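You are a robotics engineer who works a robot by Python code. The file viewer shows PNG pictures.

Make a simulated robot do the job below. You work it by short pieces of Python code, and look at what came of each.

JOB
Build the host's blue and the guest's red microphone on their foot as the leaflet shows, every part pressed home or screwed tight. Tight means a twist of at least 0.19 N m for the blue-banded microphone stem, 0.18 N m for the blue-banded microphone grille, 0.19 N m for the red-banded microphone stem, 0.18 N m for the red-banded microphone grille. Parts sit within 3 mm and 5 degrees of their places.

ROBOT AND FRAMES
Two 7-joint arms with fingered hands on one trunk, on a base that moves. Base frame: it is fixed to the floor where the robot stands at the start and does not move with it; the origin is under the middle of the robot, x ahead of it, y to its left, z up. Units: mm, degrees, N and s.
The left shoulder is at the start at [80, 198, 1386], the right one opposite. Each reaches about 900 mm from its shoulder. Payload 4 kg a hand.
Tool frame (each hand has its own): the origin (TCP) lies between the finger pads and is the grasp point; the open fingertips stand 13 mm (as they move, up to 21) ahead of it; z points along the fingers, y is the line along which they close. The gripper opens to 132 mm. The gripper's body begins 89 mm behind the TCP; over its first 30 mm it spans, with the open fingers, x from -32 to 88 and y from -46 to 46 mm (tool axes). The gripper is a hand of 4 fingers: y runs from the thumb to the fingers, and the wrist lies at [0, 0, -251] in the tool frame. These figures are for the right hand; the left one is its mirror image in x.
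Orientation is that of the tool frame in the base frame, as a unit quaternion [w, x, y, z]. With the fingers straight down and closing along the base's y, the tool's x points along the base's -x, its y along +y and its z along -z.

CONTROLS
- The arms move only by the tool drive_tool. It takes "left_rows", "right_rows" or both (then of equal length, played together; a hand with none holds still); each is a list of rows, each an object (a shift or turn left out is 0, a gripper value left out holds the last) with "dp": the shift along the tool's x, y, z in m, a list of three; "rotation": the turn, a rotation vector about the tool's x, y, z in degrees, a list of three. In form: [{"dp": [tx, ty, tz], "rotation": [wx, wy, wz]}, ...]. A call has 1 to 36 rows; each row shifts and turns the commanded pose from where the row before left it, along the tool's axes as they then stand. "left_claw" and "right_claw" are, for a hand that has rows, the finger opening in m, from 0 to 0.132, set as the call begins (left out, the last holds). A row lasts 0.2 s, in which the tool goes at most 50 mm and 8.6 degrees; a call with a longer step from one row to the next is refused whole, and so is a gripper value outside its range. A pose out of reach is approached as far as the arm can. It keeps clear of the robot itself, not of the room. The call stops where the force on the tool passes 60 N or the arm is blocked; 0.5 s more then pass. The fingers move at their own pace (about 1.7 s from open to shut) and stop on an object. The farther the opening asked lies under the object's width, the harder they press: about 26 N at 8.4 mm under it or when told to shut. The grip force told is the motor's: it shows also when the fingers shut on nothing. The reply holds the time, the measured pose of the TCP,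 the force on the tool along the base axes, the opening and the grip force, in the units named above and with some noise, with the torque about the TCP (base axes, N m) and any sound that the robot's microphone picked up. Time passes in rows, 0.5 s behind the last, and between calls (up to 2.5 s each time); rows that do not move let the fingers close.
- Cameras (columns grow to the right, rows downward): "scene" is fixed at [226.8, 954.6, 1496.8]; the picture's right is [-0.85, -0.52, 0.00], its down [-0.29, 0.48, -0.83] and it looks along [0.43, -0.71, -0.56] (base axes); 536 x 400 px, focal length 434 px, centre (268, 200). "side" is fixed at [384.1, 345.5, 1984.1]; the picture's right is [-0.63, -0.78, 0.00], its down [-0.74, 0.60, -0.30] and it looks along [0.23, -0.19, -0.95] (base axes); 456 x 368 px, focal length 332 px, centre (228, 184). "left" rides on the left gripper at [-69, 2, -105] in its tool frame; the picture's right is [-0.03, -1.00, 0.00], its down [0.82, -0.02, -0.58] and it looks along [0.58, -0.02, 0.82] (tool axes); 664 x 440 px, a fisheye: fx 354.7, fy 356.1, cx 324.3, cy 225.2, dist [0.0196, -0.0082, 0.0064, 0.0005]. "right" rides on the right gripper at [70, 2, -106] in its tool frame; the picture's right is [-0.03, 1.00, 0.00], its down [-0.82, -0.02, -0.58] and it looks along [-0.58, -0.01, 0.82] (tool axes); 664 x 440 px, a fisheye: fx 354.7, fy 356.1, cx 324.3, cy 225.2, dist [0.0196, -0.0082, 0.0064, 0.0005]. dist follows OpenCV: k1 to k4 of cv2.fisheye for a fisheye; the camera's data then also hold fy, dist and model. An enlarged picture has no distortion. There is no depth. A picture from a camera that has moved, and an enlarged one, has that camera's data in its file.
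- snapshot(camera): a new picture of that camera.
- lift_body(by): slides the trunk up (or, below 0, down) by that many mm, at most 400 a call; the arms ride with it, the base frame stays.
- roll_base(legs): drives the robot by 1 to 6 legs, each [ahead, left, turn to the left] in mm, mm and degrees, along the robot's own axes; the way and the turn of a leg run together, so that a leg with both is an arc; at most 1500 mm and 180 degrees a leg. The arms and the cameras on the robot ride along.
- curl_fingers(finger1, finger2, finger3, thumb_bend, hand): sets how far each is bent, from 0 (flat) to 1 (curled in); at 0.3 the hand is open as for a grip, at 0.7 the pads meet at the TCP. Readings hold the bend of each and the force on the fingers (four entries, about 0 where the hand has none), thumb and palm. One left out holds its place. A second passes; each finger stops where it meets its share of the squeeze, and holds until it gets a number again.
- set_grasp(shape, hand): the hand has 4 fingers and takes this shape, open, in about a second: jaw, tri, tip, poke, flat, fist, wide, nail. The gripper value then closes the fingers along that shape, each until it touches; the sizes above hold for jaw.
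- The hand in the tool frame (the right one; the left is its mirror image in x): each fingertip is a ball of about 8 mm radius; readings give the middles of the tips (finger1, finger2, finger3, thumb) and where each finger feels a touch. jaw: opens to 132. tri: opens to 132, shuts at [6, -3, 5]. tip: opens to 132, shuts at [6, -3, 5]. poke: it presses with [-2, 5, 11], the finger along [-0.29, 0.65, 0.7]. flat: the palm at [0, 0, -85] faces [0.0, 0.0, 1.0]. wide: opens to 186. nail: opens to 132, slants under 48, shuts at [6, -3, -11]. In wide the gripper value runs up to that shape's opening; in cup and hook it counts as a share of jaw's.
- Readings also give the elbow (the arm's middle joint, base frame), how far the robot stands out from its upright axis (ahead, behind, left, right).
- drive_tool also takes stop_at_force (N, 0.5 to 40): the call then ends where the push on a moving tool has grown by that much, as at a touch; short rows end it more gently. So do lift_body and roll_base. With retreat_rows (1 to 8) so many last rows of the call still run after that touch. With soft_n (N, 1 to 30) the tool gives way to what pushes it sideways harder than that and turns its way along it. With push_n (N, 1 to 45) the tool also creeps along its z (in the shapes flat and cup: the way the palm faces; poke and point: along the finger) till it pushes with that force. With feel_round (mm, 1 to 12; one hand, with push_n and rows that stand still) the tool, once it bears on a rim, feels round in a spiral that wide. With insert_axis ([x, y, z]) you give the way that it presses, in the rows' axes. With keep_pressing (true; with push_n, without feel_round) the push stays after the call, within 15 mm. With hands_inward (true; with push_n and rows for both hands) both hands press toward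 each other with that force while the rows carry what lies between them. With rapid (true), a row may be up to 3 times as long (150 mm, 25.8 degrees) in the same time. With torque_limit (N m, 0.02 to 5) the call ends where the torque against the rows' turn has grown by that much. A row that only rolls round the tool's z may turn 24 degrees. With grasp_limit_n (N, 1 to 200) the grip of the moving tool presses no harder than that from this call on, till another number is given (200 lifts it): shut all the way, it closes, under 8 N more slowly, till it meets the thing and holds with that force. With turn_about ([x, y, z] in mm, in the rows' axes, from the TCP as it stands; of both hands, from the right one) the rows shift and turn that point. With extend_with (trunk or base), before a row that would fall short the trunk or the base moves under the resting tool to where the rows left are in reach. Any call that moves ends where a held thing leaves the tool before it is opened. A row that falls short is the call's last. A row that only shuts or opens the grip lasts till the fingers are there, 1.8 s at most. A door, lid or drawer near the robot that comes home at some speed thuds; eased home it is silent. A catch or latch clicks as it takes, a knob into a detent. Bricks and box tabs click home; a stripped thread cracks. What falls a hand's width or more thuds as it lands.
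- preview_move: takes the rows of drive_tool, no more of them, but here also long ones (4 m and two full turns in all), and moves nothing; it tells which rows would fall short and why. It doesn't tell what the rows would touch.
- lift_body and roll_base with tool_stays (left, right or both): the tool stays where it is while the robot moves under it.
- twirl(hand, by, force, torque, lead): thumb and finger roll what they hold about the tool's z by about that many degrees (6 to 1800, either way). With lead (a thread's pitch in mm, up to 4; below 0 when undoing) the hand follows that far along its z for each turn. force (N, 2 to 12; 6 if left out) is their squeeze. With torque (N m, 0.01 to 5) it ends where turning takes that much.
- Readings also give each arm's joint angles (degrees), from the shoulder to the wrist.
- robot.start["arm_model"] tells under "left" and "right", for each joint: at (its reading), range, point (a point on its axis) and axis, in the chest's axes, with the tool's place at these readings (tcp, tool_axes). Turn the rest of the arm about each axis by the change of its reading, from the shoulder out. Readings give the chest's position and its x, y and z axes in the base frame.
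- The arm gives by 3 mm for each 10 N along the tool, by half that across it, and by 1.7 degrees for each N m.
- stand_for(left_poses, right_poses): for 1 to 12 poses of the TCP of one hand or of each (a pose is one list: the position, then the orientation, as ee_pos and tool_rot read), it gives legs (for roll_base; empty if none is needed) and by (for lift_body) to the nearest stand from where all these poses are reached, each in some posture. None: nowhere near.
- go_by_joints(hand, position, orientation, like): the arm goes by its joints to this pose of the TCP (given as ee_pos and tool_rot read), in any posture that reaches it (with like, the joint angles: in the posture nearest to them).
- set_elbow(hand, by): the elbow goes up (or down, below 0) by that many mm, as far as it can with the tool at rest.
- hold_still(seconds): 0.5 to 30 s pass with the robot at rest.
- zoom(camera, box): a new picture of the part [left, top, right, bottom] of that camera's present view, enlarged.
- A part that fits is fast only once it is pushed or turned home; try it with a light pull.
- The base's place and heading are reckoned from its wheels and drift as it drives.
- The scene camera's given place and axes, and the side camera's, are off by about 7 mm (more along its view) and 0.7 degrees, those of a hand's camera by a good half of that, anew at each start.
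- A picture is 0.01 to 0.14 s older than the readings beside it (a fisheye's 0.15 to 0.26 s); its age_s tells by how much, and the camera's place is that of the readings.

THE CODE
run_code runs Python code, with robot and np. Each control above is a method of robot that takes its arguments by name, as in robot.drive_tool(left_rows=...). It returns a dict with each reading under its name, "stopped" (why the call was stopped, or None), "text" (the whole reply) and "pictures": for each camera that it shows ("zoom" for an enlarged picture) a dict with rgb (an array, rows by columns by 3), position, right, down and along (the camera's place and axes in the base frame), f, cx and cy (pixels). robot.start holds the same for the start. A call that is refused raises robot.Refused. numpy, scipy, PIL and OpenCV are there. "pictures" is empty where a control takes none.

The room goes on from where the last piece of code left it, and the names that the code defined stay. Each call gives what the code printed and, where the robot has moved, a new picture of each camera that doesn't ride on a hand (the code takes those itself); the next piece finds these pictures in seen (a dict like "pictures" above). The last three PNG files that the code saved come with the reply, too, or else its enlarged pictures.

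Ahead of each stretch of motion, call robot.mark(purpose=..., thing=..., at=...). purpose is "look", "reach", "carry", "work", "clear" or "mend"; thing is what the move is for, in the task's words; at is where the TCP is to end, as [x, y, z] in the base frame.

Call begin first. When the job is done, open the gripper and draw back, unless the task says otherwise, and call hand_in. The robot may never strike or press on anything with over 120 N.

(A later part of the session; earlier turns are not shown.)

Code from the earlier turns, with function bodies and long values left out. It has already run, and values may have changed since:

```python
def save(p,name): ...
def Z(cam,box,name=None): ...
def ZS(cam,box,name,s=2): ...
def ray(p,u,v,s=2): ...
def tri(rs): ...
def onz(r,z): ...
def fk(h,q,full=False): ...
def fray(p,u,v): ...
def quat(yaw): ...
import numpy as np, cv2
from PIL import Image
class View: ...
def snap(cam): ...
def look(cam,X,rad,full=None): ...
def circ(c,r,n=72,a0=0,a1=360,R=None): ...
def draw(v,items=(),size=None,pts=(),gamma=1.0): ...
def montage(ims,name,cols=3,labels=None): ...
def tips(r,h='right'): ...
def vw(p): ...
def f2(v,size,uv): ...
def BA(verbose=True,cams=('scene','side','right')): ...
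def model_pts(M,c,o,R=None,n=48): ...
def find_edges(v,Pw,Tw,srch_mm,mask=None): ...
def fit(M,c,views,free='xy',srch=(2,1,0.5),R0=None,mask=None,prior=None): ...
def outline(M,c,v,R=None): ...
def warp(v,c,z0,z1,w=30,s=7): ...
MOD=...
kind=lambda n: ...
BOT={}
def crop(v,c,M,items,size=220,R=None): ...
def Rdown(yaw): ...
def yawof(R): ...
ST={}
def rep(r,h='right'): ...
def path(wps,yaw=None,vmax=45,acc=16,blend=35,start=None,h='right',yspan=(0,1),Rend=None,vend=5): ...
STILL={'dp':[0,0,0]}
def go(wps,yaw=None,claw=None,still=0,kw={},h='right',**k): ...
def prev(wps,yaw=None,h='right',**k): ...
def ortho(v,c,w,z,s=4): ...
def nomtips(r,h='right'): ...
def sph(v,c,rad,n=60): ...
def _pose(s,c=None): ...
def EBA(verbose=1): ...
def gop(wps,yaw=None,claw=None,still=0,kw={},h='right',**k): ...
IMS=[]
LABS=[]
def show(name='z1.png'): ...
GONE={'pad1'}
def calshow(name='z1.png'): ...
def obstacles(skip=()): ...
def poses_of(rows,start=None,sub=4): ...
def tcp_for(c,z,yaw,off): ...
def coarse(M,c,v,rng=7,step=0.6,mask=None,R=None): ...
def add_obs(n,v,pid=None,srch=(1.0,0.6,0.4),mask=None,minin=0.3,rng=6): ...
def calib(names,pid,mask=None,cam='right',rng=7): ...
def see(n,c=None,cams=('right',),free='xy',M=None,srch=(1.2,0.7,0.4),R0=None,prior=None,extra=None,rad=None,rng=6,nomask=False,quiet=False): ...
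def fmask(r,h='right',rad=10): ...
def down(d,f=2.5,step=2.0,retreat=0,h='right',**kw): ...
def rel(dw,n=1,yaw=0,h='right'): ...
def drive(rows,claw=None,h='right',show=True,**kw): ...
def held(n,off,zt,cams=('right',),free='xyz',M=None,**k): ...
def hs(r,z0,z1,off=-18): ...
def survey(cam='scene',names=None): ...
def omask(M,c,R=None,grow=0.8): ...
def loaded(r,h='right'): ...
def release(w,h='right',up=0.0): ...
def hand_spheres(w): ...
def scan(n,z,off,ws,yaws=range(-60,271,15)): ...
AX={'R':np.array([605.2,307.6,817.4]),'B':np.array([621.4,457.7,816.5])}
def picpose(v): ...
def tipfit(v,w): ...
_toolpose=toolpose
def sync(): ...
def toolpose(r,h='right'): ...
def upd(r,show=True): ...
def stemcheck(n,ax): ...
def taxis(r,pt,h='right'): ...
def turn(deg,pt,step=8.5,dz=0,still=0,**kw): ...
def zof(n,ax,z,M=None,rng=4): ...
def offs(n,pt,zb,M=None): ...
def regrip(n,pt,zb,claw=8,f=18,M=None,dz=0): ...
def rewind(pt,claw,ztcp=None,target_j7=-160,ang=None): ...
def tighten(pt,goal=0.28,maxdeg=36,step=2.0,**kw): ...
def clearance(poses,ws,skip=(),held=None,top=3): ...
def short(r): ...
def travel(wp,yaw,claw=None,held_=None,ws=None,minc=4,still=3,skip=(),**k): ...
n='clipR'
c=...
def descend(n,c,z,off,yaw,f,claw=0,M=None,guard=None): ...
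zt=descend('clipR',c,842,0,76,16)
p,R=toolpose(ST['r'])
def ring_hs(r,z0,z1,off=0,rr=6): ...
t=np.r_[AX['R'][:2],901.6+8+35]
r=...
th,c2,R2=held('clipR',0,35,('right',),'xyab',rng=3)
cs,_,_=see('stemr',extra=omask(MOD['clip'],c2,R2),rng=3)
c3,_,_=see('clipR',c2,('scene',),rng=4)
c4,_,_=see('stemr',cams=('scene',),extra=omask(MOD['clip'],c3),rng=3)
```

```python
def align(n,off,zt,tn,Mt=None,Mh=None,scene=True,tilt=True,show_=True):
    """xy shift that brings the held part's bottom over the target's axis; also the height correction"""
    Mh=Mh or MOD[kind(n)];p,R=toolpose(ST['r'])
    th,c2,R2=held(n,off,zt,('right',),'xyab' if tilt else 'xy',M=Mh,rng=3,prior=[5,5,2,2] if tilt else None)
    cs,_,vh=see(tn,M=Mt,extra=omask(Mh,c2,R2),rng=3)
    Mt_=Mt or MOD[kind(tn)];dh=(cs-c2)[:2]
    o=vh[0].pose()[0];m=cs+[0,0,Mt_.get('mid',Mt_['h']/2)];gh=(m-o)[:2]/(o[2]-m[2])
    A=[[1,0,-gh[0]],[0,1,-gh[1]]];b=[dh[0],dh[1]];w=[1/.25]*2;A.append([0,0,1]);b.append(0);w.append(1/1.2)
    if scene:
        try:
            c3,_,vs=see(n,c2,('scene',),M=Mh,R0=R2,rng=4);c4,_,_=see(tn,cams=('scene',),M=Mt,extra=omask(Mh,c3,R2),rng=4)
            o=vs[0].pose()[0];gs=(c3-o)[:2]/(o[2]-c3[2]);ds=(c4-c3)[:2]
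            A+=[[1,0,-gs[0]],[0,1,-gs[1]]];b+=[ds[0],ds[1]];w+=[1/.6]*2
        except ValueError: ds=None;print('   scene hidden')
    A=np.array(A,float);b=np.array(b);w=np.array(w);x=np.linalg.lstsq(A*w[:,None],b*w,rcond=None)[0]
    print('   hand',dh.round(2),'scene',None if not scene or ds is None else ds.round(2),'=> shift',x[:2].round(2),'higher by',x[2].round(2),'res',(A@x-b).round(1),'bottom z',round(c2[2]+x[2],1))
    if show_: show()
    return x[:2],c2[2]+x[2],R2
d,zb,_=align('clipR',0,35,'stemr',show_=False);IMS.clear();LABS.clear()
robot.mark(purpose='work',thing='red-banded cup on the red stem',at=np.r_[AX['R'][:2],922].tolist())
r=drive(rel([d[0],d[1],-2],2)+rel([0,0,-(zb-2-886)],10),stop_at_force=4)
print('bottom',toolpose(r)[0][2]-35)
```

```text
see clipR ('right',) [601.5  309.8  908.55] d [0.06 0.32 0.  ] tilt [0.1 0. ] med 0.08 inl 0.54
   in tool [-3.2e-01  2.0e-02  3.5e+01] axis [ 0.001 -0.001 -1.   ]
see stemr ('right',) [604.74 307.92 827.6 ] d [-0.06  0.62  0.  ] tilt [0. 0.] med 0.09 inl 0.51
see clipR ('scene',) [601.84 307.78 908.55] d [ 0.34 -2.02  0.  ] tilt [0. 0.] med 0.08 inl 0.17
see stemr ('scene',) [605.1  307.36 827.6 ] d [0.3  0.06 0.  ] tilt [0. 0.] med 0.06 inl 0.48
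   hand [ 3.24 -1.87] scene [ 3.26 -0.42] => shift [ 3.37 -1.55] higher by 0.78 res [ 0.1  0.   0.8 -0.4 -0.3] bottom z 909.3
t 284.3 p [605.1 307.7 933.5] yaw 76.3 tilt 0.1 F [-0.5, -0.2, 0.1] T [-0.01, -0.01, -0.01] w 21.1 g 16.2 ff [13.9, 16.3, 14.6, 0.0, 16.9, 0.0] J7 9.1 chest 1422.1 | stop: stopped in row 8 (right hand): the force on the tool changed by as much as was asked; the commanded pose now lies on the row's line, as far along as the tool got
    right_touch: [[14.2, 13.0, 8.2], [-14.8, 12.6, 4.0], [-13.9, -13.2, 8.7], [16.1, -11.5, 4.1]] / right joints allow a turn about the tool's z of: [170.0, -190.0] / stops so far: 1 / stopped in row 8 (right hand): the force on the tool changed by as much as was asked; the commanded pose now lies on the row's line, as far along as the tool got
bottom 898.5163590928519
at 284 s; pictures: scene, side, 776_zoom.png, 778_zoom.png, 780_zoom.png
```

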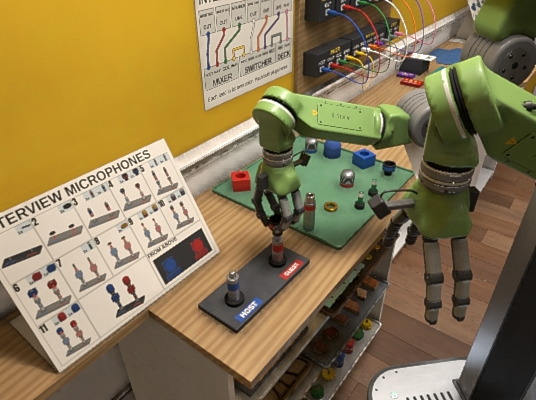

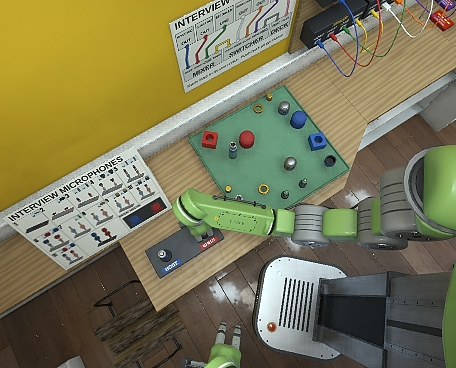

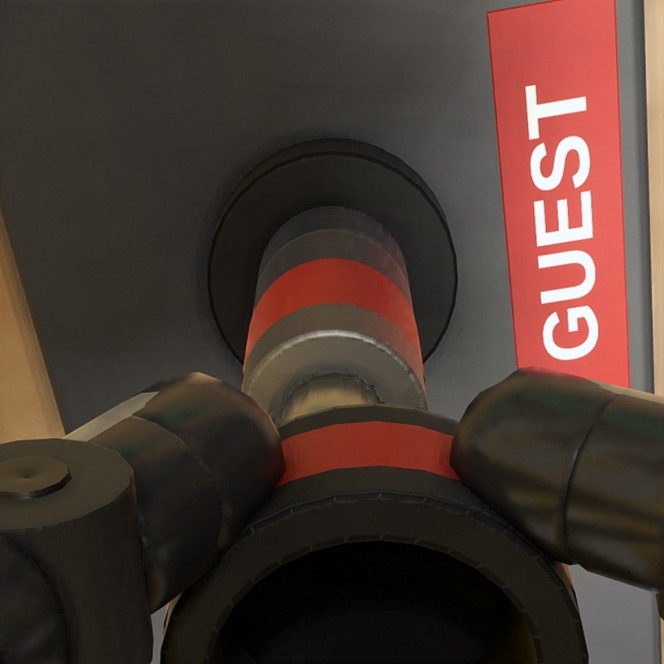

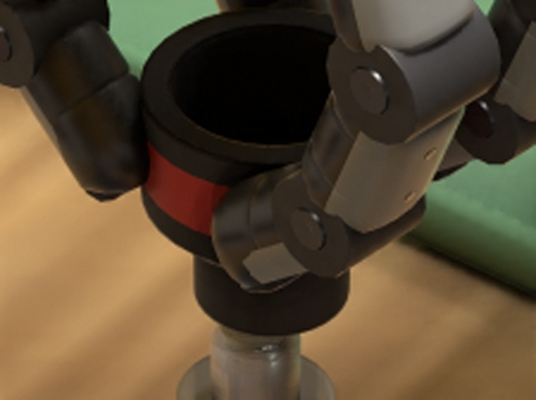

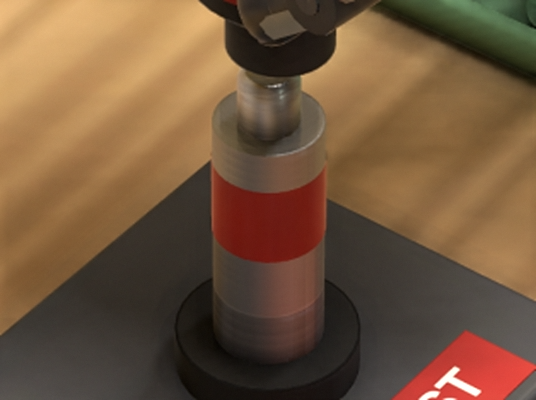

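```python
r=drive([STILL]*12,push_n=18)
print('bottom',toolpose(r)[0][2]-35,_toolpose(r)[0][2]-35)
zof('clipR','R',toolpose(r)[0][2]-35+4,rng=6)
held('clipR',0,35,('right',),'xyzab',rng=3);show()
Image.fromarray(draw(look('scene',AX['R']+[0,0,80],45),[],500,gamma=0.7)).save('z2.png')
```

```text
t 286.9 p [605.8 308.1 918.8] yaw 76.5 tilt 0.3 F [-3.9, -1.2, 17.8] T [-0.09, 0.09, 0.07] w 21.0 g 15.8 ff [21.5, 19.2, 15.0, 0.0, 14.4, 0.0] J7 11.7 chest 1420.8 | stop: None
    left_mean force: [0.13, -0.12, 0.0] / right_mean force: [-2.74, 0.07, 11.33] / right_touch: [[14.2, 14.3, 10.3], [-15.7, 12.9, 3.7], [-14.0, -13.0, 9.2], [16.3, -11.7, 3.4]] / right joints allow a turn about the tool's z of: [160.0, -190.0] / heard: snap / stops so far: 1
bottom 883.8316110694407 884.5
    z of clipR 886.03 inl 0.18
see clipR ('right',) [605.61 308.42 884.65] d [-0.33  0.15  0.82] tilt [-0.  -0.1] med 0.08 inl 0.59
   in tool [-0.08  0.36 34.18] axis [-0.005  0.    -1.   ]
at 287 s; pictures: scene, side, z1.png, z2.png
```

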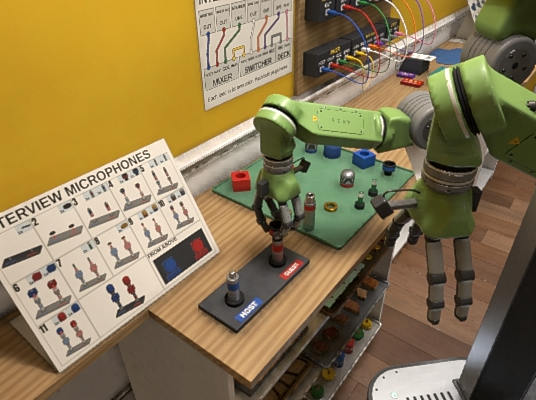

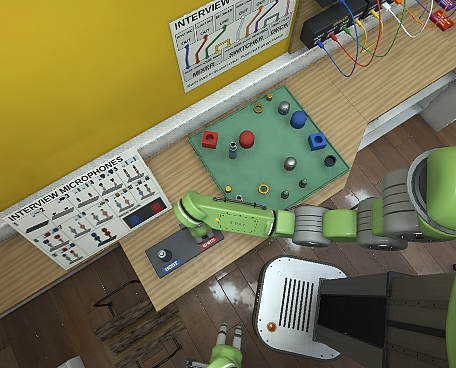

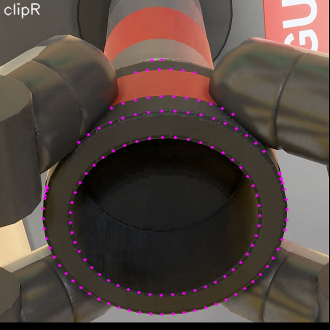

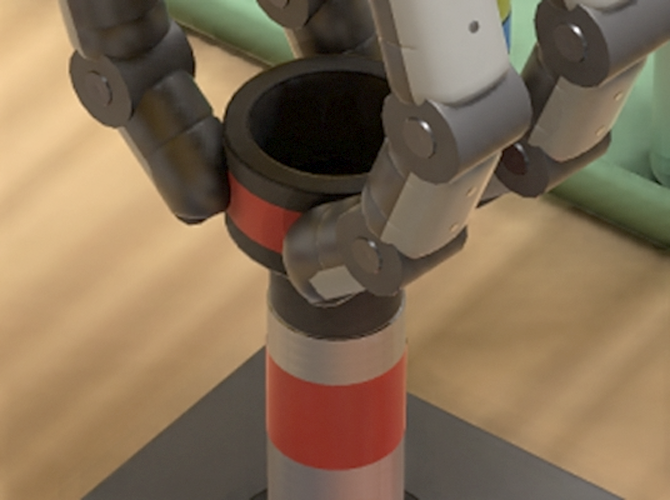

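```python
robot.mark(purpose='clear',thing='red-banded cup',at=(toolpose(ST['r'])[0]+[0,0,45]).tolist())
r=release(40,up=2.5)
BOT['clipr']=np.r_[AX['R'][:2],886.6]
see('clipr',rng=3,free='xyz');IMS.clear();LABS.clear()
p,R=toolpose(r);n='clipB';t=tcp_for(BOT[n],872,76,0)
robot.mark(purpose='reach',thing='blue-banded microphone cup',at=[t[0],t[1],842])
r=travel([p+[0,0,48],[685,170,962],[665,-70,930],[t[0]+15,t[1]+8,905],t],76,claw=40,vmax=34,acc=12,blend=45,minc=2)
if not r['stopped']:
    c,_,_=see(n);c[2]=807.0
    if np.linalg.norm(c-BOT[n])<5:
        zt=descend(n,c,842,0,76,16);th,c2,R2=held(n,0,zt,('right',),'xyzab',rng=3)
    show()
```

```text
t 288.4 p [604.6 305.9 913.7] yaw 76.4 tilt 0.1 F [-0.3, 0.8, -0.5] T [0.0, -0.04, 0.01] w 40.2 g 0.1 ff [0.1, 0.0, 0.0, 0.0, 0.1, 0.0] J7 12.2 chest 1420.7 | stop: None
    right joints allow a turn about the tool's z of: [160.0, -190.0] / stops so far: 1
see clipr ('right',) [603.35 308.   885.72] d [-1.45  0.7  -0.88] tilt [0. 0.] med 0.09 inl 0.84
   clear [('clipr', 2.4), ('clipB', 14.9), ('stemr', 17.1), ('cubeB', 28.6)]
t 294.3 p [ 523.1 -219.8  872.6] yaw 75.8 tilt 0.3 F [0.0, 0.2, -0.3] T [-0.01, 0.03, 0.0] w 40.7 g 0.2 ff [0.0, 0.0, 0.0, 0.0, 0.1, 0.0] J7 -71.5 chest 1422.5 | stop: None
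    left_mean force: [0.15, 0.09, -0.11] / right_mean force: [-0.11, -0.15, 0.02] / right joints allow a turn about the tool's z of: [250.0, -100.0] / stops so far: 1
see clipB ('right',) [ 522.24 -222.23  806.74] d [-0.6  -3.58  0.  ] tilt [0. 0.] med 0.1 inl 0.64
t 295.8 p [ 522.7 -221.5  842.1] yaw 76.1 tilt 0.2 F [-1.1, 0.1, 0.6] T [0.02, -0.02, 0.0] w 40.7 g 0.0 ff [0.0, 0.0, 0.1, 0.0, 0.1, 0.1] J7 -68.8 chest 1422.5 | stop: None
    left_mean force: [0.12, -0.02, 0.15] / right_mean force: [-0.29, -0.2, -0.23] / right joints allow a turn about the tool's z of: [240.0, -110.0] / stops so far: 1
    off [ 1.01 -0.21]
t 297.3 p [ 522.2 -221.2  843.2] yaw 76.1 tilt 0.1 F [0.5, 0.2, 0.8] T [-0.02, 0.03, 0.01] w 19.9 g 11.0 ff [11.0, 10.2, 11.1, 0.0, 8.7, 0.0] J7 -69.0 chest 1422.4 | stop: None
    left_mean force: [0.1, 0.11, -0.02] / right_mean force: [-0.08, 0.15, 0.2] / right_touch: [[15.4, 13.4, 4.2], [-14.4, 11.4, 5.2], [-15.0, -12.7, 4.9], [15.2, -12.9, 3.8]] / right joints allow a turn about the tool's z of: [240.0, -110.0] / stops so far: 1
see clipB ('right',) [ 522.   -221.29  805.92] d [-0.12 -0.1  -1.08] tilt [-0.2 -0. ] med 0.05 inl 0.44
   in tool [ 0.13  0.09 37.25] axis [-0.002  0.004 -1.   ]
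at 297 s; pictures: scene, side, z1.png
```

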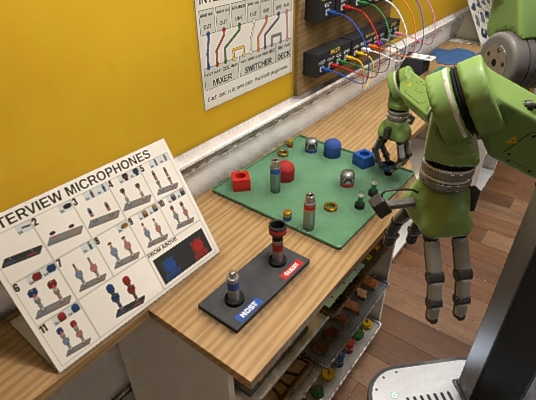

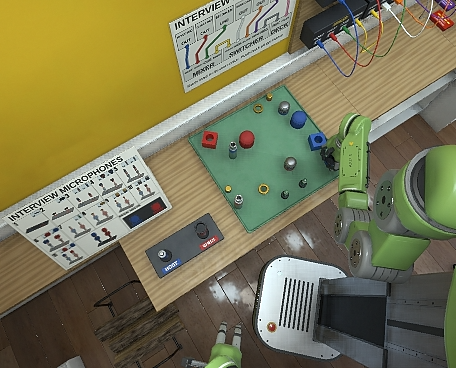

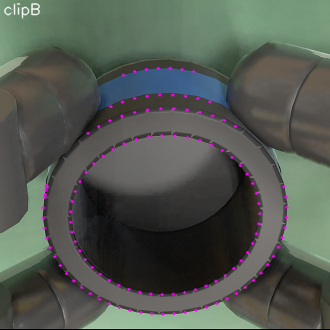

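```python
GONE.add('clipB');p,R=toolpose(ST['r']);zt=37.0
t=np.r_[AX['B'][:2],900.5+8+zt]
robot.mark(purpose='carry',thing='blue-banded cup to the blue stem',at=np.r_[AX['B'][:2],923].tolist())
r=travel([[p[0]+2,p[1],908],[665,-70,948],[695,260,982],[t[0]+4,t[1]-6,975],t],76,held_=ring_hs(20,-3,37),vmax=36,acc=12,blend=45,minc=2)
d,zb,_=align('clipB',0,zt,'stemb')
```

```text
clear [('stemb', 10.6), ('cubeB', 16.3), ('clipr', 35.3), ('grR', 37.4)]
t 303.8 p [621.8 454.3 945.3] yaw 76.0 tilt 0.2 F [-0.1, 0.2, 0.2] T [0.03, -0.01, -0.02] w 20.0 g 10.9 ff [12.3, 11.4, 13.2, 0.0, 11.7, 0.0] J7 27.6 chest 1424.5 | stop: None
    left_mean force: [0.11, 0.04, -0.21] / right_mean force: [0.18, -0.16, 0.01] / right_touch: [[14.5, 12.3, 5.3], [-15.6, 11.9, 5.0], [-15.5, -12.1, 5.1], [15.8, -12.2, 4.2]] / right joints allow a turn about the tool's z of: [140.0, -210.0] / stops so far: 1
see clipB ('right',) [622.   454.5  908.28] d [0.3  0.11 0.  ] tilt [ 0.2 -0.1] med 0.1 inl 0.57
   in tool [-0.18 -0.27 37.  ] axis [ 0.002  0.004 -1.   ]
see stemb ('right',) [621.84 455.22 826.5 ] d [ 0.94 -1.58  0.  ] tilt [0. 0.] med 0.05 inl 0.46
see clipB ('scene',) [621.74 452.28 908.28] d [-0.25 -2.21  0.  ] tilt [0. 0.] med 0.04 inl 0.16
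see stemb ('scene',) [621.97 454.84 826.5 ] d [ 1.07 -1.96  0.  ] tilt [0. 0.] med 0.08 inl 0.59
   hand [-0.15  0.72] scene [0.23 2.56] => shift [0.06 1.16] higher by 0.95 res [ 0.1  0.1  0.9 -0.8 -0.6] bottom z 909.2
at 304 s; pictures: scene, side, z1.png
```

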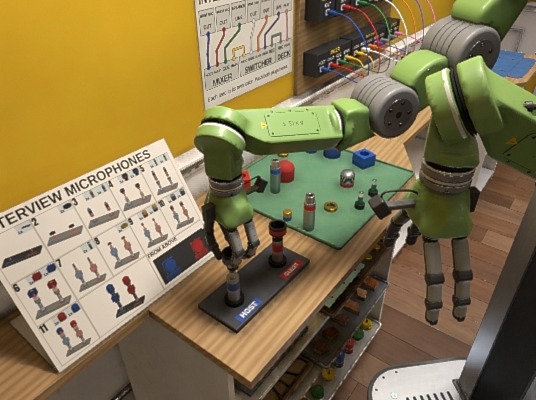

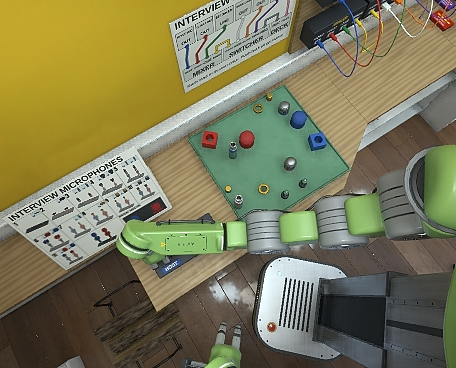

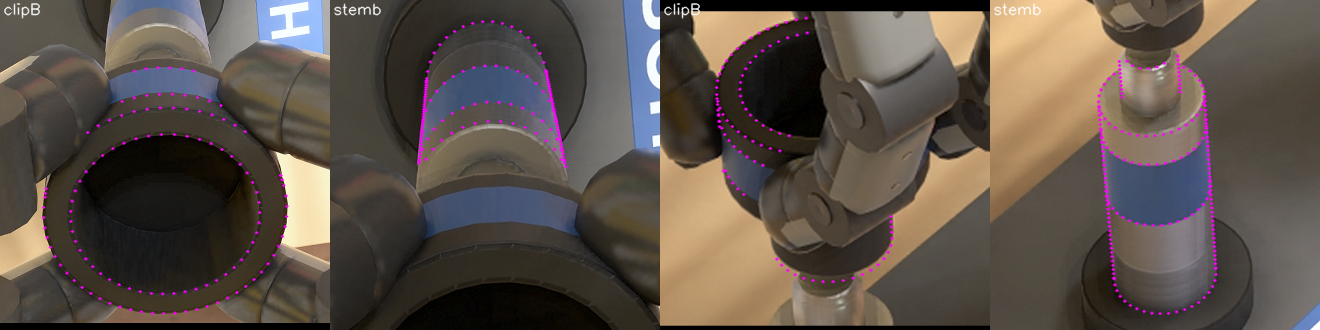

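```python
def bottom(zt): return round((toolpose(ST['r'])[0][2]+_toolpose(ST['r'])[0][2])/2-zt,1)
def unload(pull=3.0):
    """back off the push and pull lightly"""
    r=ST['r'];F=(r.get('right_ft_force'))[2];up=max(0,F)*0.33+pull*0.33+0.7
    r=drive([{'dp':[0,0,-up/2000]}]*2+[STILL]*2);print('    pull',r.get('right_mean force'));return r
robot.mark(purpose='work',thing='blue-banded cup on the blue stem',at=np.r_[AX['B'][:2],923].tolist())
r=drive(rel([d[0],d[1],-2],2)+rel([0,0,-(zb-2-886)],10),stop_at_force=4);print('bottom',bottom(zt))
if bottom(zt)<899.5:
    r=drive([STILL]*10,push_n=18);print('bottom',bottom(zt))
    if 'snap' in r['text']:
        r=unload();print('bottom',bottom(zt))
Image.fromarray(draw(look('scene',AX['B']+[0,0,80],45),[],500,gamma=0.7)).save('z2.png')
for n in('bodyR','bodyB'):
    scan(n,807+72+5,0,[0,30]);scan(n,807+72+5,18,[0,48])
```

```text
t 306.6 p [622.2 458.4 921.6] yaw 76.1 tilt 0.2 F [-0.8, 1.9, 1.6] T [0.02, 0.0, 0.02] w 20.0 g 11.7 ff [13.3, 12.3, 13.5, 0.0, 11.5, 0.0] J7 30.9 chest 1424.5 | stop: None
    right_touch: [[14.7, 12.8, 3.8], [-15.0, 12.1, 5.3], [-14.7, -12.1, 5.1], [15.2, -12.0, 4.5]] / right joints allow a turn about the tool's z of: [140.0, -210.0] / stops so far: 1
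bottom 885.2
t 308.7 p [621.4 457.7 919.5] yaw 76.2 tilt 0.5 F [-4.9, -3.5, 18.3] T [-0.08, 0.13, 0.05] w 21.0 g 15.9 ff [22.0, 17.8, 17.5, 0.1, 16.9, 0.0] J7 31.7 chest 1424.4 | stop: None
    left_mean force: [0.03, -0.03, -0.01] / right_mean force: [-3.63, -1.99, 15.05] / right_touch: [[14.8, 13.0, 5.2], [-14.3, 12.7, 4.0], [-14.5, -11.8, 3.9], [15.9, -12.0, 2.6]] / right joints allow a turn about the tool's z of: [140.0, -210.0] / heard: snap / stops so far: 1
bottom 883.0
t 309.6 p [622.4 459.  920.1] yaw 76.2 tilt 0.3 F [-0.8, 1.9, 4.2] T [0.03, 0.0, -0.02] w 20.9 g 16.3 ff [19.0, 17.6, 18.9, 0.1, 15.4, 0.0] J7 31.1 chest 1424.5 | stop: None
    left_mean force: [0.04, -0.51, -0.15] / right_mean force: [-1.13, 1.32, 4.08] / right_touch: [[15.0, 13.4, 4.8], [-14.8, 11.5, 3.8], [-14.5, -12.0, 4.1], [16.3, -11.8, 3.6]] / right joints allow a turn about the tool's z of: [140.0, -210.0] / stops so far: 1
    pull [-1.13, 1.32, 4.08]
bottom 883.3
bodyR 0 -60:46 -45:47 -30:49 -15:52 0:52 15:49 30:47 45:46 60:47 75:50 90:50 105:47 120:46 135:47 150:49 165:52 180:52 195:49 210:47 225:46 240:47 255:50 270:50
bodyR 18 -60:40 -45:39 -30:41 -15:42 0:42 15:41 30:39 45:40 60:43 75:45 90:45 105:47 120:50 135:55 150:61 165:64 180:64 195:62 210:56 225:51 240:47 255:45 270:45
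bodyB 0 -60:29 -45:26 -30:25 -15:26 0:29 15:30 30:26 45:25 60:26 75:28 90:32 105:33 120:29 135:26 150:25 165:26 180:29 195:30 210:26 225:25 240:26 255:28 270:32
bodyB 18 -60:16 -45:11 -30:12 -15:18 0:24 15:24 30:26 45:30 60:31 75:33 90:39 105:42 120:43 135:37 150:31 165:26 180:24 195:24 210:20 225:13 240:11 255:14 270:20
at 310 s; pictures: scene, side, z2.png
```

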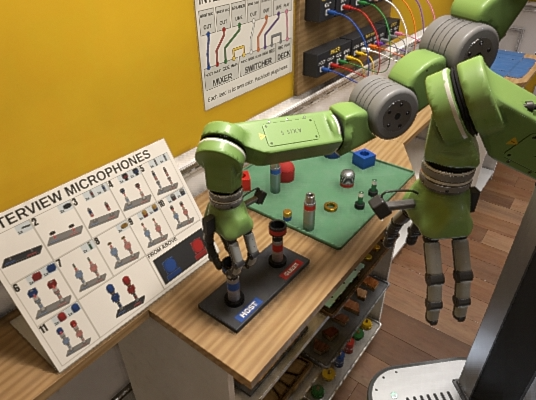

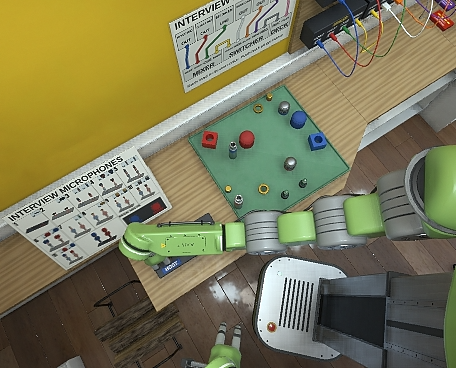

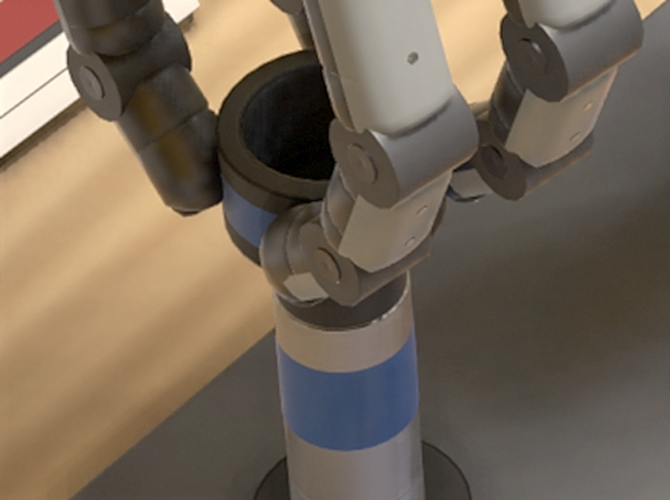

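```python
def unload(pull=3.0):
    r=ST['r'];F=(r.get('right_ft_force'))[2];up=max(0,F)*0.55+pull*0.5
    r=drive([{'dp':[0,0,-up/2000]}]*2+[STILL]*2);print('    pull',r.get('right_mean force'));return r
r=unload(3)
robot.mark(purpose='clear',thing='blue-banded cup',at=(toolpose(ST['r'])[0]+[0,0,45]).tolist())
r=release(44)
BOT['clipb']=np.r_[AX['B'][:2],885.6]
see('clipb',rng=3,free='xyz');zof('clipb','B',885.5);zof('clipr','R',886.5);show()
p,R=toolpose(r);n='bodyR';t=tcp_for(BOT[n],930,80,18)
robot.mark(purpose='reach',thing='red-banded microphone body',at=[t[0],t[1],884])
r=travel([p+[0,0,50],[t[0]+8,t[1]+25,965],t],80,claw=48,vmax=34,acc=12,blend=30,minc=2)
if not r['stopped']:
    c,_,_=see(n);c[2]=807.0
    if np.linalg.norm(c-BOT[n])<5:
        zt=descend(n,c,884,18,80,22,claw=10);MOD['body']['piv']=72;th,c2,R2=held(n,18,zt,('right',),'xyzab',rng=3)
    show('z2.png')
```

```text
t 310.5 p [622.4 457.4 921.6] yaw 76.1 tilt 0.1 F [-0.8, 4.4, -3.6] T [0.03, -0.01, 0.03] w 20.8 g 16.2 ff [18.0, 17.6, 18.7, 0.0, 14.3, 0.0] J7 30.9 chest 1424.2 | stop: None
    left_mean force: [0.31, -0.23, -0.02] / right_mean force: [-1.4, 3.58, -2.3] / right_touch: [[14.3, 12.8, 4.3], [-15.6, 12.7, 4.3], [-15.3, -12.8, 4.3], [15.9, -12.7, 4.2]] / right joints allow a turn about the tool's z of: [140.0, -210.0] / stops so far: 1
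    pull [-1.4, 3.58, -2.3]
t 312.8 p [622.6 457.1 921.6] yaw 76.1 tilt 0.1 F [0.0, -0.4, 0.2] T [-0.01, 0.0, -0.01] w 44.9 g 0.1 ff [0.0, 0.1, 0.0, 0.0, 0.0, 0.0] J7 31.1 chest 1424.8 | stop: None
    left_mean force: [-0.04, -0.09, 0.11] / right_mean force: [-0.41, 0.64, 0.12] / right joints allow a turn about the tool's z of: [140.0, -210.0] / stops so far: 1
see clipb ('right',) [622.23 457.23 885.76] d [1.33 0.43 0.16] tilt [0. 0.] med 0.08 inl 0.8
    z of clipb 885.5 inl 0.22
    z of clipr 886.09 inl 0.45
   clear [('clipb', 4.0), ('bodyR', 13.2), ('stemb', 22.0), ('clipr', 26.3)]
t 316.2 p [610.1 165.2 931.4] yaw 79.9 tilt 0.3 F [0.2, 0.4, -0.4] T [0.01, 0.01, 0.01] w 48.7 g 0.0 ff [0.0, 0.0, 0.0, 0.0, 0.0, 0.0] J7 -14.7 chest 1424.9 | stop: None
    left_mean force: [0.2, -0.32, 0.0] / right_mean force: [-0.12, -0.26, -0.03] / right joints allow a turn about the tool's z of: [190.0, -170.0] / stops so far: 1
see bodyR ('right',) [607.57 148.24 807.11] d [-0.04  1.36  0.  ] tilt [0. 0.] med 0.06 inl 0.66
t 317.9 p [611.8 164.2 883.8] yaw 79.8 tilt 0.4 F [0.4, -0.4, 0.0] T [0.05, -0.03, 0.01] w 48.7 g 0.1 ff [0.0, 0.0, 0.1, 0.0, 0.0, 0.0] J7 -6.8 chest 1424.9 | stop: None
    left_mean force: [0.06, -0.51, -0.04] / right_mean force: [-0.17, -0.43, 0.0] / right joints allow a turn about the tool's z of: [180.0, -170.0] / stops so far: 1
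    off [-0.89  0.99]
t 319.3 p [609.9 166.9 882.7] yaw 79.9 tilt 0.3 F [-0.5, -0.3, -0.1] T [-0.02, 0.0, 0.05] w 22.0 g 22.2 ff [21.9, 0.1, 0.1, 0.0, 21.9, 0.0] J7 -6.6 chest 1424.9 | stop: None
    left_mean force: [-0.01, -0.13, -0.04] / right_mean force: [-0.06, 0.03, 0.46] / right_touch: [[18.4, 14.8, 4.8], -, -, [17.8, -14.3, 4.4]] / right joints allow a turn about the tool's z of: [180.0, -170.0] / stops so far: 1
see bodyR ('right',) [607.05 149.49 806.72] d [-0.   0.5 -0.3] tilt [ 0.3 -0.6] med 0.06 inl 0.64
   in tool [17.51  0.09 76.03] axis [ 0.008  0.005 -1.   ]
at 319 s; pictures: scene, side, z1.png, z2.png
```

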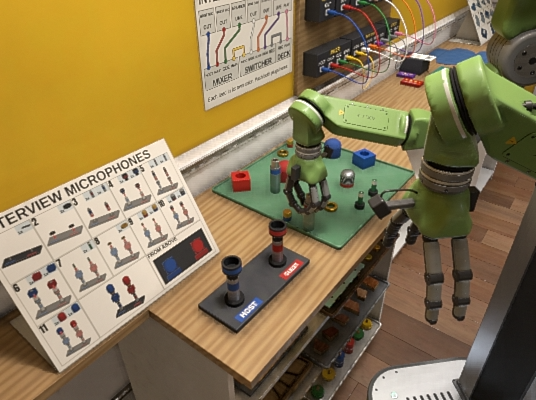

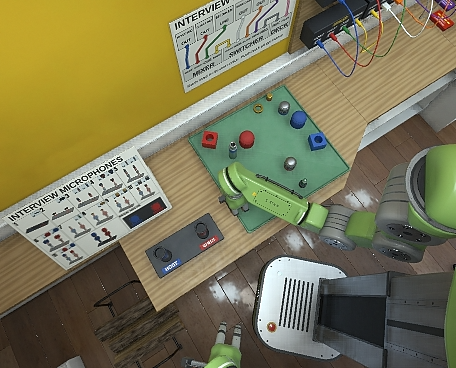

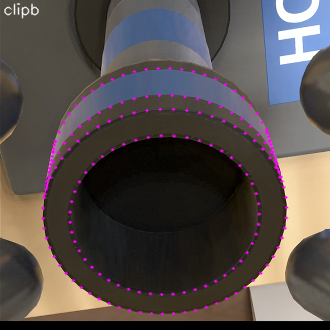

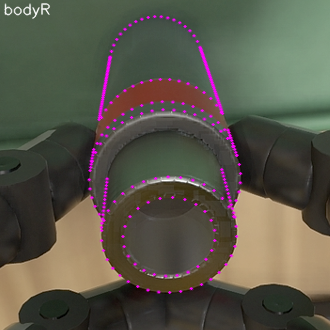

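```python
GONE.add('bodyR');p,R=toolpose(ST['r']);zt=76.2;BOT['clipr'][2]=886.2;BOT['clipb']=np.r_[621.8,456.5,885.5];AX['B'][:2]=[621.7,456.3]
t=tcp_for(AX['R'],926.2+8+zt,80,18)
robot.mark(purpose='carry',thing='red-banded body to the red cup',at=(t-[0,0,28]).tolist())
r=travel([[p[0]+2,p[1]+2,935],[t[0]+14,t[1]-75,1012],[t[0]+2,t[1]-8,1026],t],80,held_=ring_hs(15,-25,76,18),vmax=30,acc=12,blend=35,minc=2)
d,zb,R2=align('bodyR',18,zt,'clipr')
```

```text
clear [('clipr', 8.2), ('stemr', 33.9), ('capB', 41.9), ('ring3', 79.5)]
t 322.1 p [ 608.1  322.3 1012.2] yaw 79.9 tilt 0.2 F [0.4, 0.9, -1.9] T [0.01, -0.02, 0.0] w 21.4 g 22.9 ff [21.8, 0.1, 0.1, 0.0, 21.9, 0.0] J7 -6.1 chest 1427.5 | stop: None
    left_mean force: [0.21, 0.1, -0.18] / right_mean force: [-0.14, 0.1, -1.36] / right_touch: [[18.7, 15.1, 5.1], -, -, [18.1, -14.3, 4.7]] / right joints allow a turn about the tool's z of: [190.0, -180.0] / stops so far: 1
see bodyR ('right',) [604.49 305.22 935.93] d [-0.33  0.39  0.  ] tilt [ 0.5 -0.2] med 0.06 inl 0.72
   in tool [17.67  0.4  76.2 ] axis [ 0.007  0.003 -1.   ]
see clipr ('right',) [605.5  307.51 886.2 ] d [0.7  0.21 0.  ] tilt [0. 0.] med 0.08 inl 0.47
see bodyR ('scene',) [604.45 304.11 935.93] d [-0.04 -1.11  0.  ] tilt [0. 0.] med 0.08 inl 0.26
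see clipr ('scene',) [605.07 307.28 886.2 ] d [ 0.27 -0.02  0.  ] tilt [0. 0.] med 0.05 inl 0.41
   hand [1.01 2.29] scene [0.62 3.17] => shift [1.02 2.44] higher by 0.56 res [-0.   0.   0.6  0.  -0.1] bottom z 936.5
at 322 s; pictures: scene, side, z1.png
```

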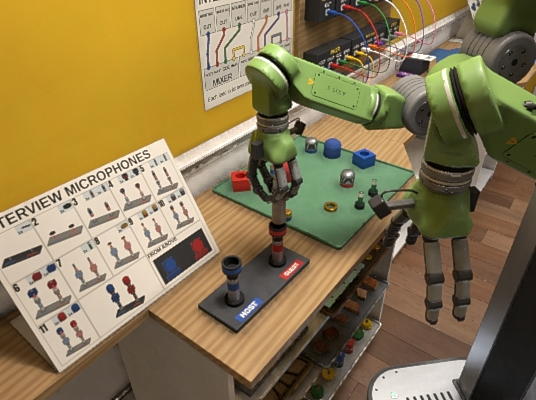

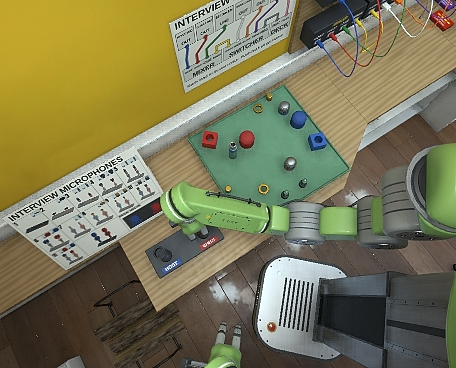

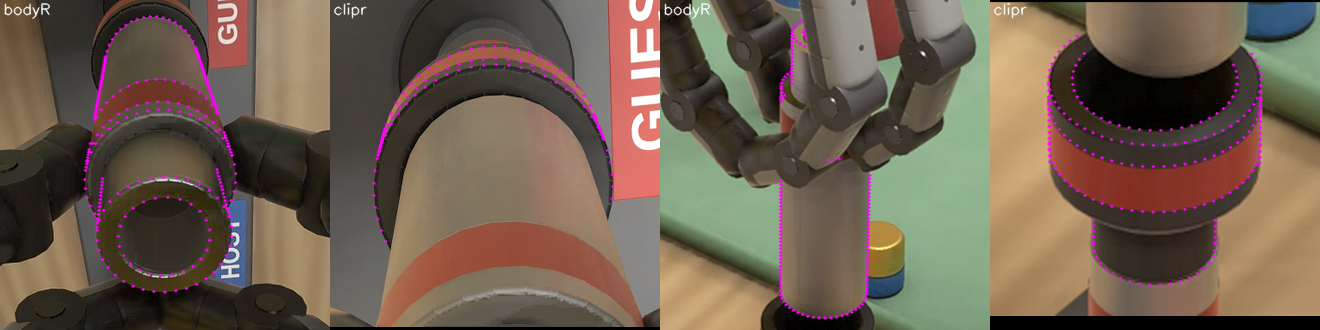

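```python
def lower(d,zb,zend,zt,f=4,first=2.5):
    dist=zb-first-zend
    r=drive(rel([d[0],d[1],-first],2)+rel([0,0,-dist],max(2,int(np.ceil(dist/2.4)))),stop_at_force=f);print('bottom',bottom(zt));return r
robot.mark(purpose='work',thing='red-banded body in the red cup',at=tcp_for(AX['R'],983,80,18).tolist())
r=lower(d,zb,905,zt)
if bottom(zt)<921:
    r=drive([STILL]*10,push_n=18);print('bottom',bottom(zt))
    if 'snap' in r['text']:
        r=unload();print('bottom',bottom(zt))
zof('bodyR','R',bottom(zt)+1)
Image.fromarray(draw(look('scene',AX['R']+[0,0,130],75),[],500,gamma=0.7)).save('z2.png')
```

```text
t 325.8 p [608.4 328.  981.2] yaw 79.9 tilt 0.1 F [-0.5, -2.0, -1.1] T [0.01, -0.04, 0.0] w 21.5 g 21.9 ff [21.9, 0.0, 0.0, 0.0, 21.9, 0.0] J7 -0.4 chest 1427.4 | stop: stopped in row 15 (right hand): the force on the tool changed by as much as was asked; the commanded pose now lies on the row's line, as far along as the tool got
    right_touch: [[18.4, 14.7, 5.1], -, -, [17.8, -14.0, 5.1]] / right joints allow a turn about the tool's z of: [190.0, -190.0] / heard: snap / stops so far: 1 / stopped in row 15 (right hand): the force on the tool changed by as much as was asked; the commanded pose now lies on the row's line, as far along as the tool got
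bottom 905.4
t 328.0 p [608.9 327.9 979.8] yaw 79.8 tilt 0.3 F [-1.7, -2.1, 16.1] T [-0.3, 0.07, -0.05] w 21.8 g 22.0 ff [24.7, 0.1, 0.1, 0.0, 24.3, 0.0] J7 0.7 chest 1428.6 | stop: None
    left_mean force: [-0.3, 0.1, 0.21] / right_mean force: [-1.27, -2.04, 13.99] / right_touch: [[18.4, 16.1, 5.0], -, -, [17.8, -14.6, 4.3]] / right joints allow a turn about the tool's z of: [180.0, -190.0] / stops so far: 1
bottom 903.8
    z of bodyR 901.19 inl 0.19
at 328 s; pictures: scene, side, z2.png
```

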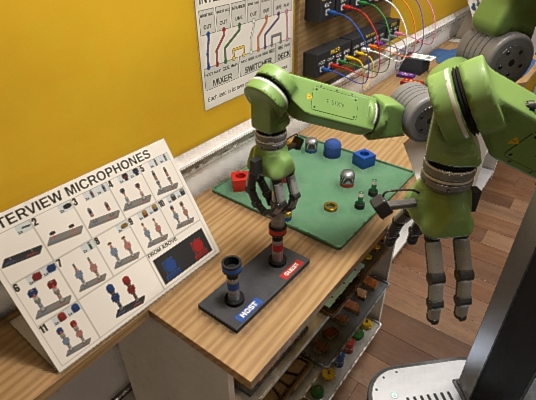

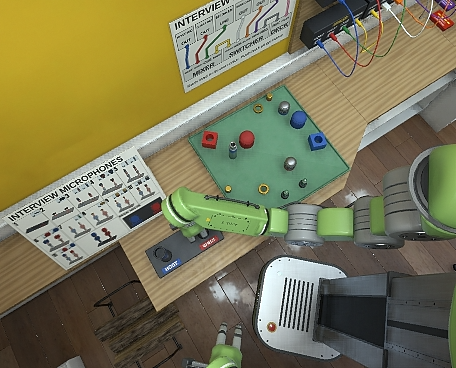

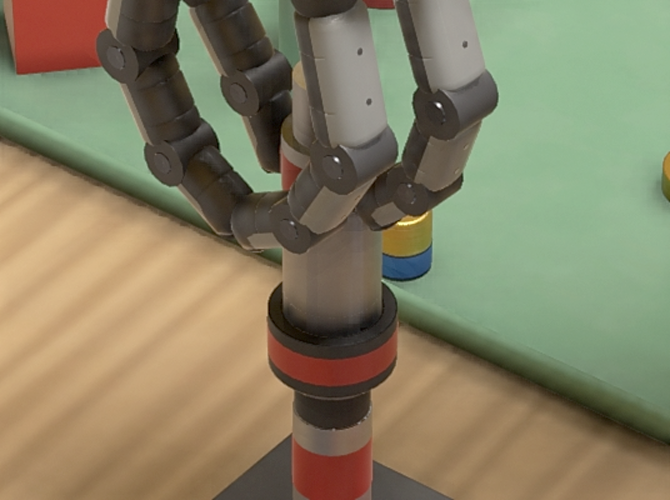

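```python
r=unload(3.5)
robot.mark(purpose='clear',thing='red-banded microphone body',at=(toolpose(ST['r'])[0]+[0,0,55]).tolist())
r=release(50)
BOT['bodyr']=np.r_[AX['R'][:2],905.5]
c,Rr,_=see('bodyr',rng=3,free='xyzab');
p,R=toolpose(r);n='bodyB';t=tcp_for(BOT[n],930,80,18)
robot.mark(purpose='reach',thing='blue-banded microphone body',at=[t[0],t[1],884])
r=travel([p+[0,0,62],[690,200,1030],[t[0]-4,t[1]+6,965],t],80,claw=48,vmax=36,acc=12,blend=32,minc=2)
zof('bodyr','R',905.5)
if not r['stopped']:
    c,_,_=see(n);c[2]=807.0
    if np.linalg.norm(c-BOT[n])<5:
        zt=descend(n,c,884,18,80,22,claw=10);th,c2,R2=held(n,18,zt,('right',),'xyzab',rng=3)
    show('z2.png')
```

```text
t 329.1 p [609.4 326.5 981. ] yaw 79.7 tilt 0.2 F [1.2, 0.8, 0.0] T [0.01, -0.02, -0.02] w 21.3 g 22.1 ff [22.1, 0.0, 0.0, 0.1, 22.1, 0.0] J7 -0.2 chest 1427.7 | stop: None
    left_mean force: [0.03, -0.16, 0.22] / right_mean force: [0.35, 0.99, -0.8] / right_touch: [[19.0, 16.0, 4.6], -, -, [17.8, -13.9, 4.9]] / right joints allow a turn about the tool's z of: [190.0, -190.0] / stops so far: 1
    pull [0.35, 0.99, -0.8]
t 330.7 p [609.3 326.4 981.3] yaw 79.8 tilt 0.2 F [-0.6, 0.0, -0.3] T [-0.02, 0.01, -0.02] w 49.7 g 0.0 ff [0.1, 0.1, 0.0, 0.0, 0.0, 0.0] J7 -0.3 chest 1427.8 | stop: None
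    left_mean force: [-0.11, 0.11, -0.07] / right_mean force: [0.04, 0.23, -0.35] / right joints allow a turn about the tool's z of: [190.0, -190.0] / stops so far: 1
see bodyr ('right',) [604.9  308.38 905.28] d [ 0.1   1.08 -0.22] tilt [-0.2  0.1] med 0.04 inl 0.73
   clear [('bodyr', 6.1), ('bodyB', 14.5), ('clipr', 42.2), ('stemr', 70.3)]
t 335.0 p [773.7  59.4 930.6] yaw 80.4 tilt 0.0 F [0.2, -0.1, -0.3] T [0.03, -0.01, 0.0] w 48.3 g 0.0 ff [0.1, 0.1, 0.0, 0.1, 0.0, 0.0] J7 -28.0 chest 1429.1 | stop: None
    left_mean force: [-0.12, -0.03, -0.1] / right_mean force: [0.11, -0.25, 0.28] / right joints allow a turn about the tool's z of: [200.0, -150.0] / stops so far: 1
    z of bodyr 906.18 inl 0.57
see bodyB ('right',) [771.12  41.8  806.95] d [-0.3   0.92  0.  ] tilt [0. 0.] med 0.05 inl 0.7
t 336.6 p [775.5  61.2 883.2] yaw 79.9 tilt 0.2 F [0.2, -0.3, 0.0] T [-0.05, -0.01, 0.02] w 48.3 g 0.1 ff [0.0, 0.1, 0.1, 0.1, 0.1, 0.1] J7 -20.9 chest 1429.1 | stop: None
    left_mean force: [0.15, -0.22, 0.17] / right_mean force: [-0.1, 0.06, -0.12] / right joints allow a turn about the tool's z of: [190.0, -160.0] / stops so far: 1
    off [ 2.02 -0.3 ]
t 337.8 p [774.6  58.2 882.1] yaw 79.9 tilt 0.2 F [0.0, -0.2, 0.0] T [0.0, -0.02, -0.03] w 22.2 g 21.3 ff [21.0, 0.0, 0.0, 0.0, 20.9, 0.0] J7 -21.3 chest 1429.0 | stop: None
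    left_mean force: [-0.09, -0.21, 0.08] / right_mean force: [0.12, 0.1, 0.12] / right_touch: [[19.3, 14.3, 5.2], -, -, [18.3, -14.3, 4.7]] / right joints allow a turn about the tool's z of: [190.0, -150.0] / stops so far: 1
see bodyB ('right',) [770.98  41.27 805.54] d [-0.24  0.79 -1.48] tilt [0.1 0.1] med 0.03 inl 0.67
   in tool [17.27  0.38 76.62] axis [ 0.002  0.001 -1.   ]
at 338 s; pictures: scene, side, z2.png
```

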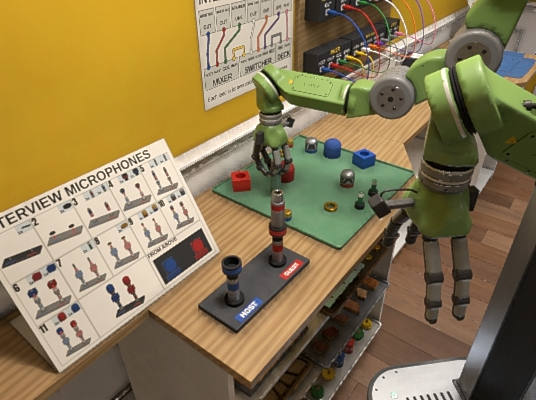

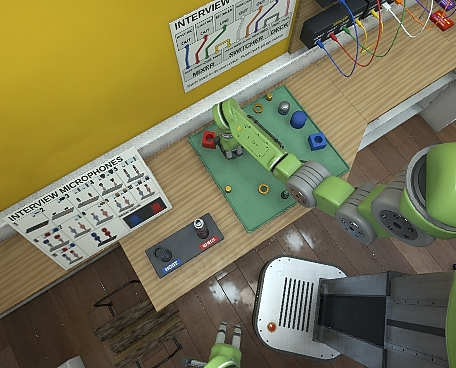

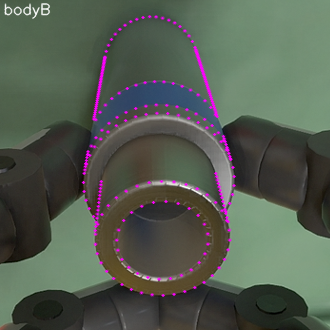

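```python
GONE.add('bodyB');p,R=toolpose(ST['r']);zt=76.0;BOT['bodyr'][2]=906.0
t=tcp_for(AX['B'],925.5+8+zt,80,17.5)
robot.mark(purpose='carry',thing='blue-banded body to the blue cup',at=(t-[0,0,28]).tolist())
r=travel([[p[0],p[1]+2,955],[725,310,1015],[t[0]+12,t[1]-8,1028],t],80,held_=ring_hs(15,-25,76,18),vmax=40,acc=13,blend=45,minc=2)
d,zb,R2=align('bodyB',17.5,zt,'clipb')
if np.linalg.norm(d)<6:
    robot.mark(purpose='work',thing='blue-banded body in the blue cup',at=tcp_for(AX['B'],981,80,18).tolist())
    r=lower(d,zb,903,zt);t1=r['text']
    if bottom(zt)<920:
        r=drive([STILL]*8,push_n=15);print('bottom',bottom(zt))
        if 'snap' in r['text']+t1:
            r=unload(4);print('bottom',bottom(zt))
```

```text
clear [('clipb', 8.0), ('stemb', 34.0), ('foamR', 34.6), ('cubeR', 41.9)]
t 342.6 p [ 624.5  473.5 1010.9] yaw 79.9 tilt 0.2 F [0.2, 0.2, -1.4] T [0.01, 0.02, -0.02] w 21.1 g 21.9 ff [21.2, 0.0, 0.0, 0.0, 21.2, 0.0] J7 19.2 chest 1431.4 | stop: None
    left_mean force: [-0.1, -0.07, 0.26] / right_mean force: [-0.16, 0.05, -1.3] / right_touch: [[18.9, 15.4, 4.9], -, -, [18.5, -13.9, 5.2]] / right joints allow a turn about the tool's z of: [150.0, -200.0] / stops so far: 1
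see bodyB ('right',) [621.57 456.35 934.92] d [-0.11  0.08  0.01] tilt [-0.1 -0.8] med 0.07 inl 0.69
   in tool [17.44  0.12 75.99] axis [ 0.001  0.012 -1.   ]
see clipb ('right',) [621.04 458.04 885.5 ] d [-0.76  1.54  0.  ] tilt [0. 0.] med 0.1 inl 0.49
see bodyB ('scene',) [623.22 453.1  934.92] d [ 1.66 -3.24  0.  ] tilt [0. 0.] med 0.11 inl 0.25
see clipb ('scene',) [622.07 454.79 885.5 ] d [ 0.27 -1.71  0.  ] tilt [0. 0.] med 0.06 inl 0.38
   hand [-0.53  1.69] scene [-1.16  1.68] => shift [-0.6   1.71] higher by 0.2 res [-0.1 -0.   0.2  0.4  0.2] bottom z 935.1
t 346.3 p [625.6 475.7 982.5] yaw 79.8 tilt 0.1 F [-0.3, 1.5, -2.6] T [0.08, 0.03, -0.02] w 21.1 g 21.7 ff [21.5, 0.0, 0.1, 0.0, 20.4, 0.0] J7 23.1 chest 1429.7 | stop: stopped in row 15 (right hand): the force on the tool changed by as much as was asked; the commanded pose now lies on the row's line, as far along as the tool got
    right_touch: [[19.0, 15.5, 5.1], -, -, [18.3, -14.4, 5.0]] / right joints allow a turn about the tool's z of: [150.0, -200.0] / heard: snap / stops so far: 1 / stopped in row 15 (right hand): the force on the tool changed by as much as was asked; the commanded pose now lies on the row's line, as far along as the tool got
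bottom 906.7
t 348.0 p [625.2 475.7 980.3] yaw 79.8 tilt 0.2 F [-2.6, -0.8, 13.7] T [-0.23, 0.09, -0.03] w 20.9 g 22.1 ff [24.9, 0.1, 0.0, 0.0, 22.6, 0.0] J7 24.1 chest 1430.4 | stop: None
    left_mean force: [0.08, 0.01, 0.02] / right_mean force: [-1.94, -0.54, 11.16] / right_touch: [[19.0, 14.8, 4.5], -, -, [18.6, -13.7, 3.8]] / right joints allow a turn about the tool's z of: [150.0, -200.0] / stops so far: 1
bottom 903.8
t 348.9 p [625.3 475.  982.1] yaw 79.8 tilt 0.2 F [0.0, 1.1, 1.4] T [0.02, -0.03, -0.02] w 20.8 g 22.4 ff [22.5, 0.0, 0.0, 0.0, 22.4, 0.1] J7 23.4 chest 1430.7 | stop: None
    left_mean force: [0.05, -0.13, 0.0] / right_mean force: [-0.06, 0.16, 1.26] / right_touch: [[18.2, 15.4, 4.9], -, -, [17.7, -14.0, 5.4]] / right joints allow a turn about the tool's z of: [150.0, -200.0] / stops so far: 1
    pull [-0.06, 0.16, 1.26]
bottom 906.1
at 349 s; pictures: scene, side, z1.png
```

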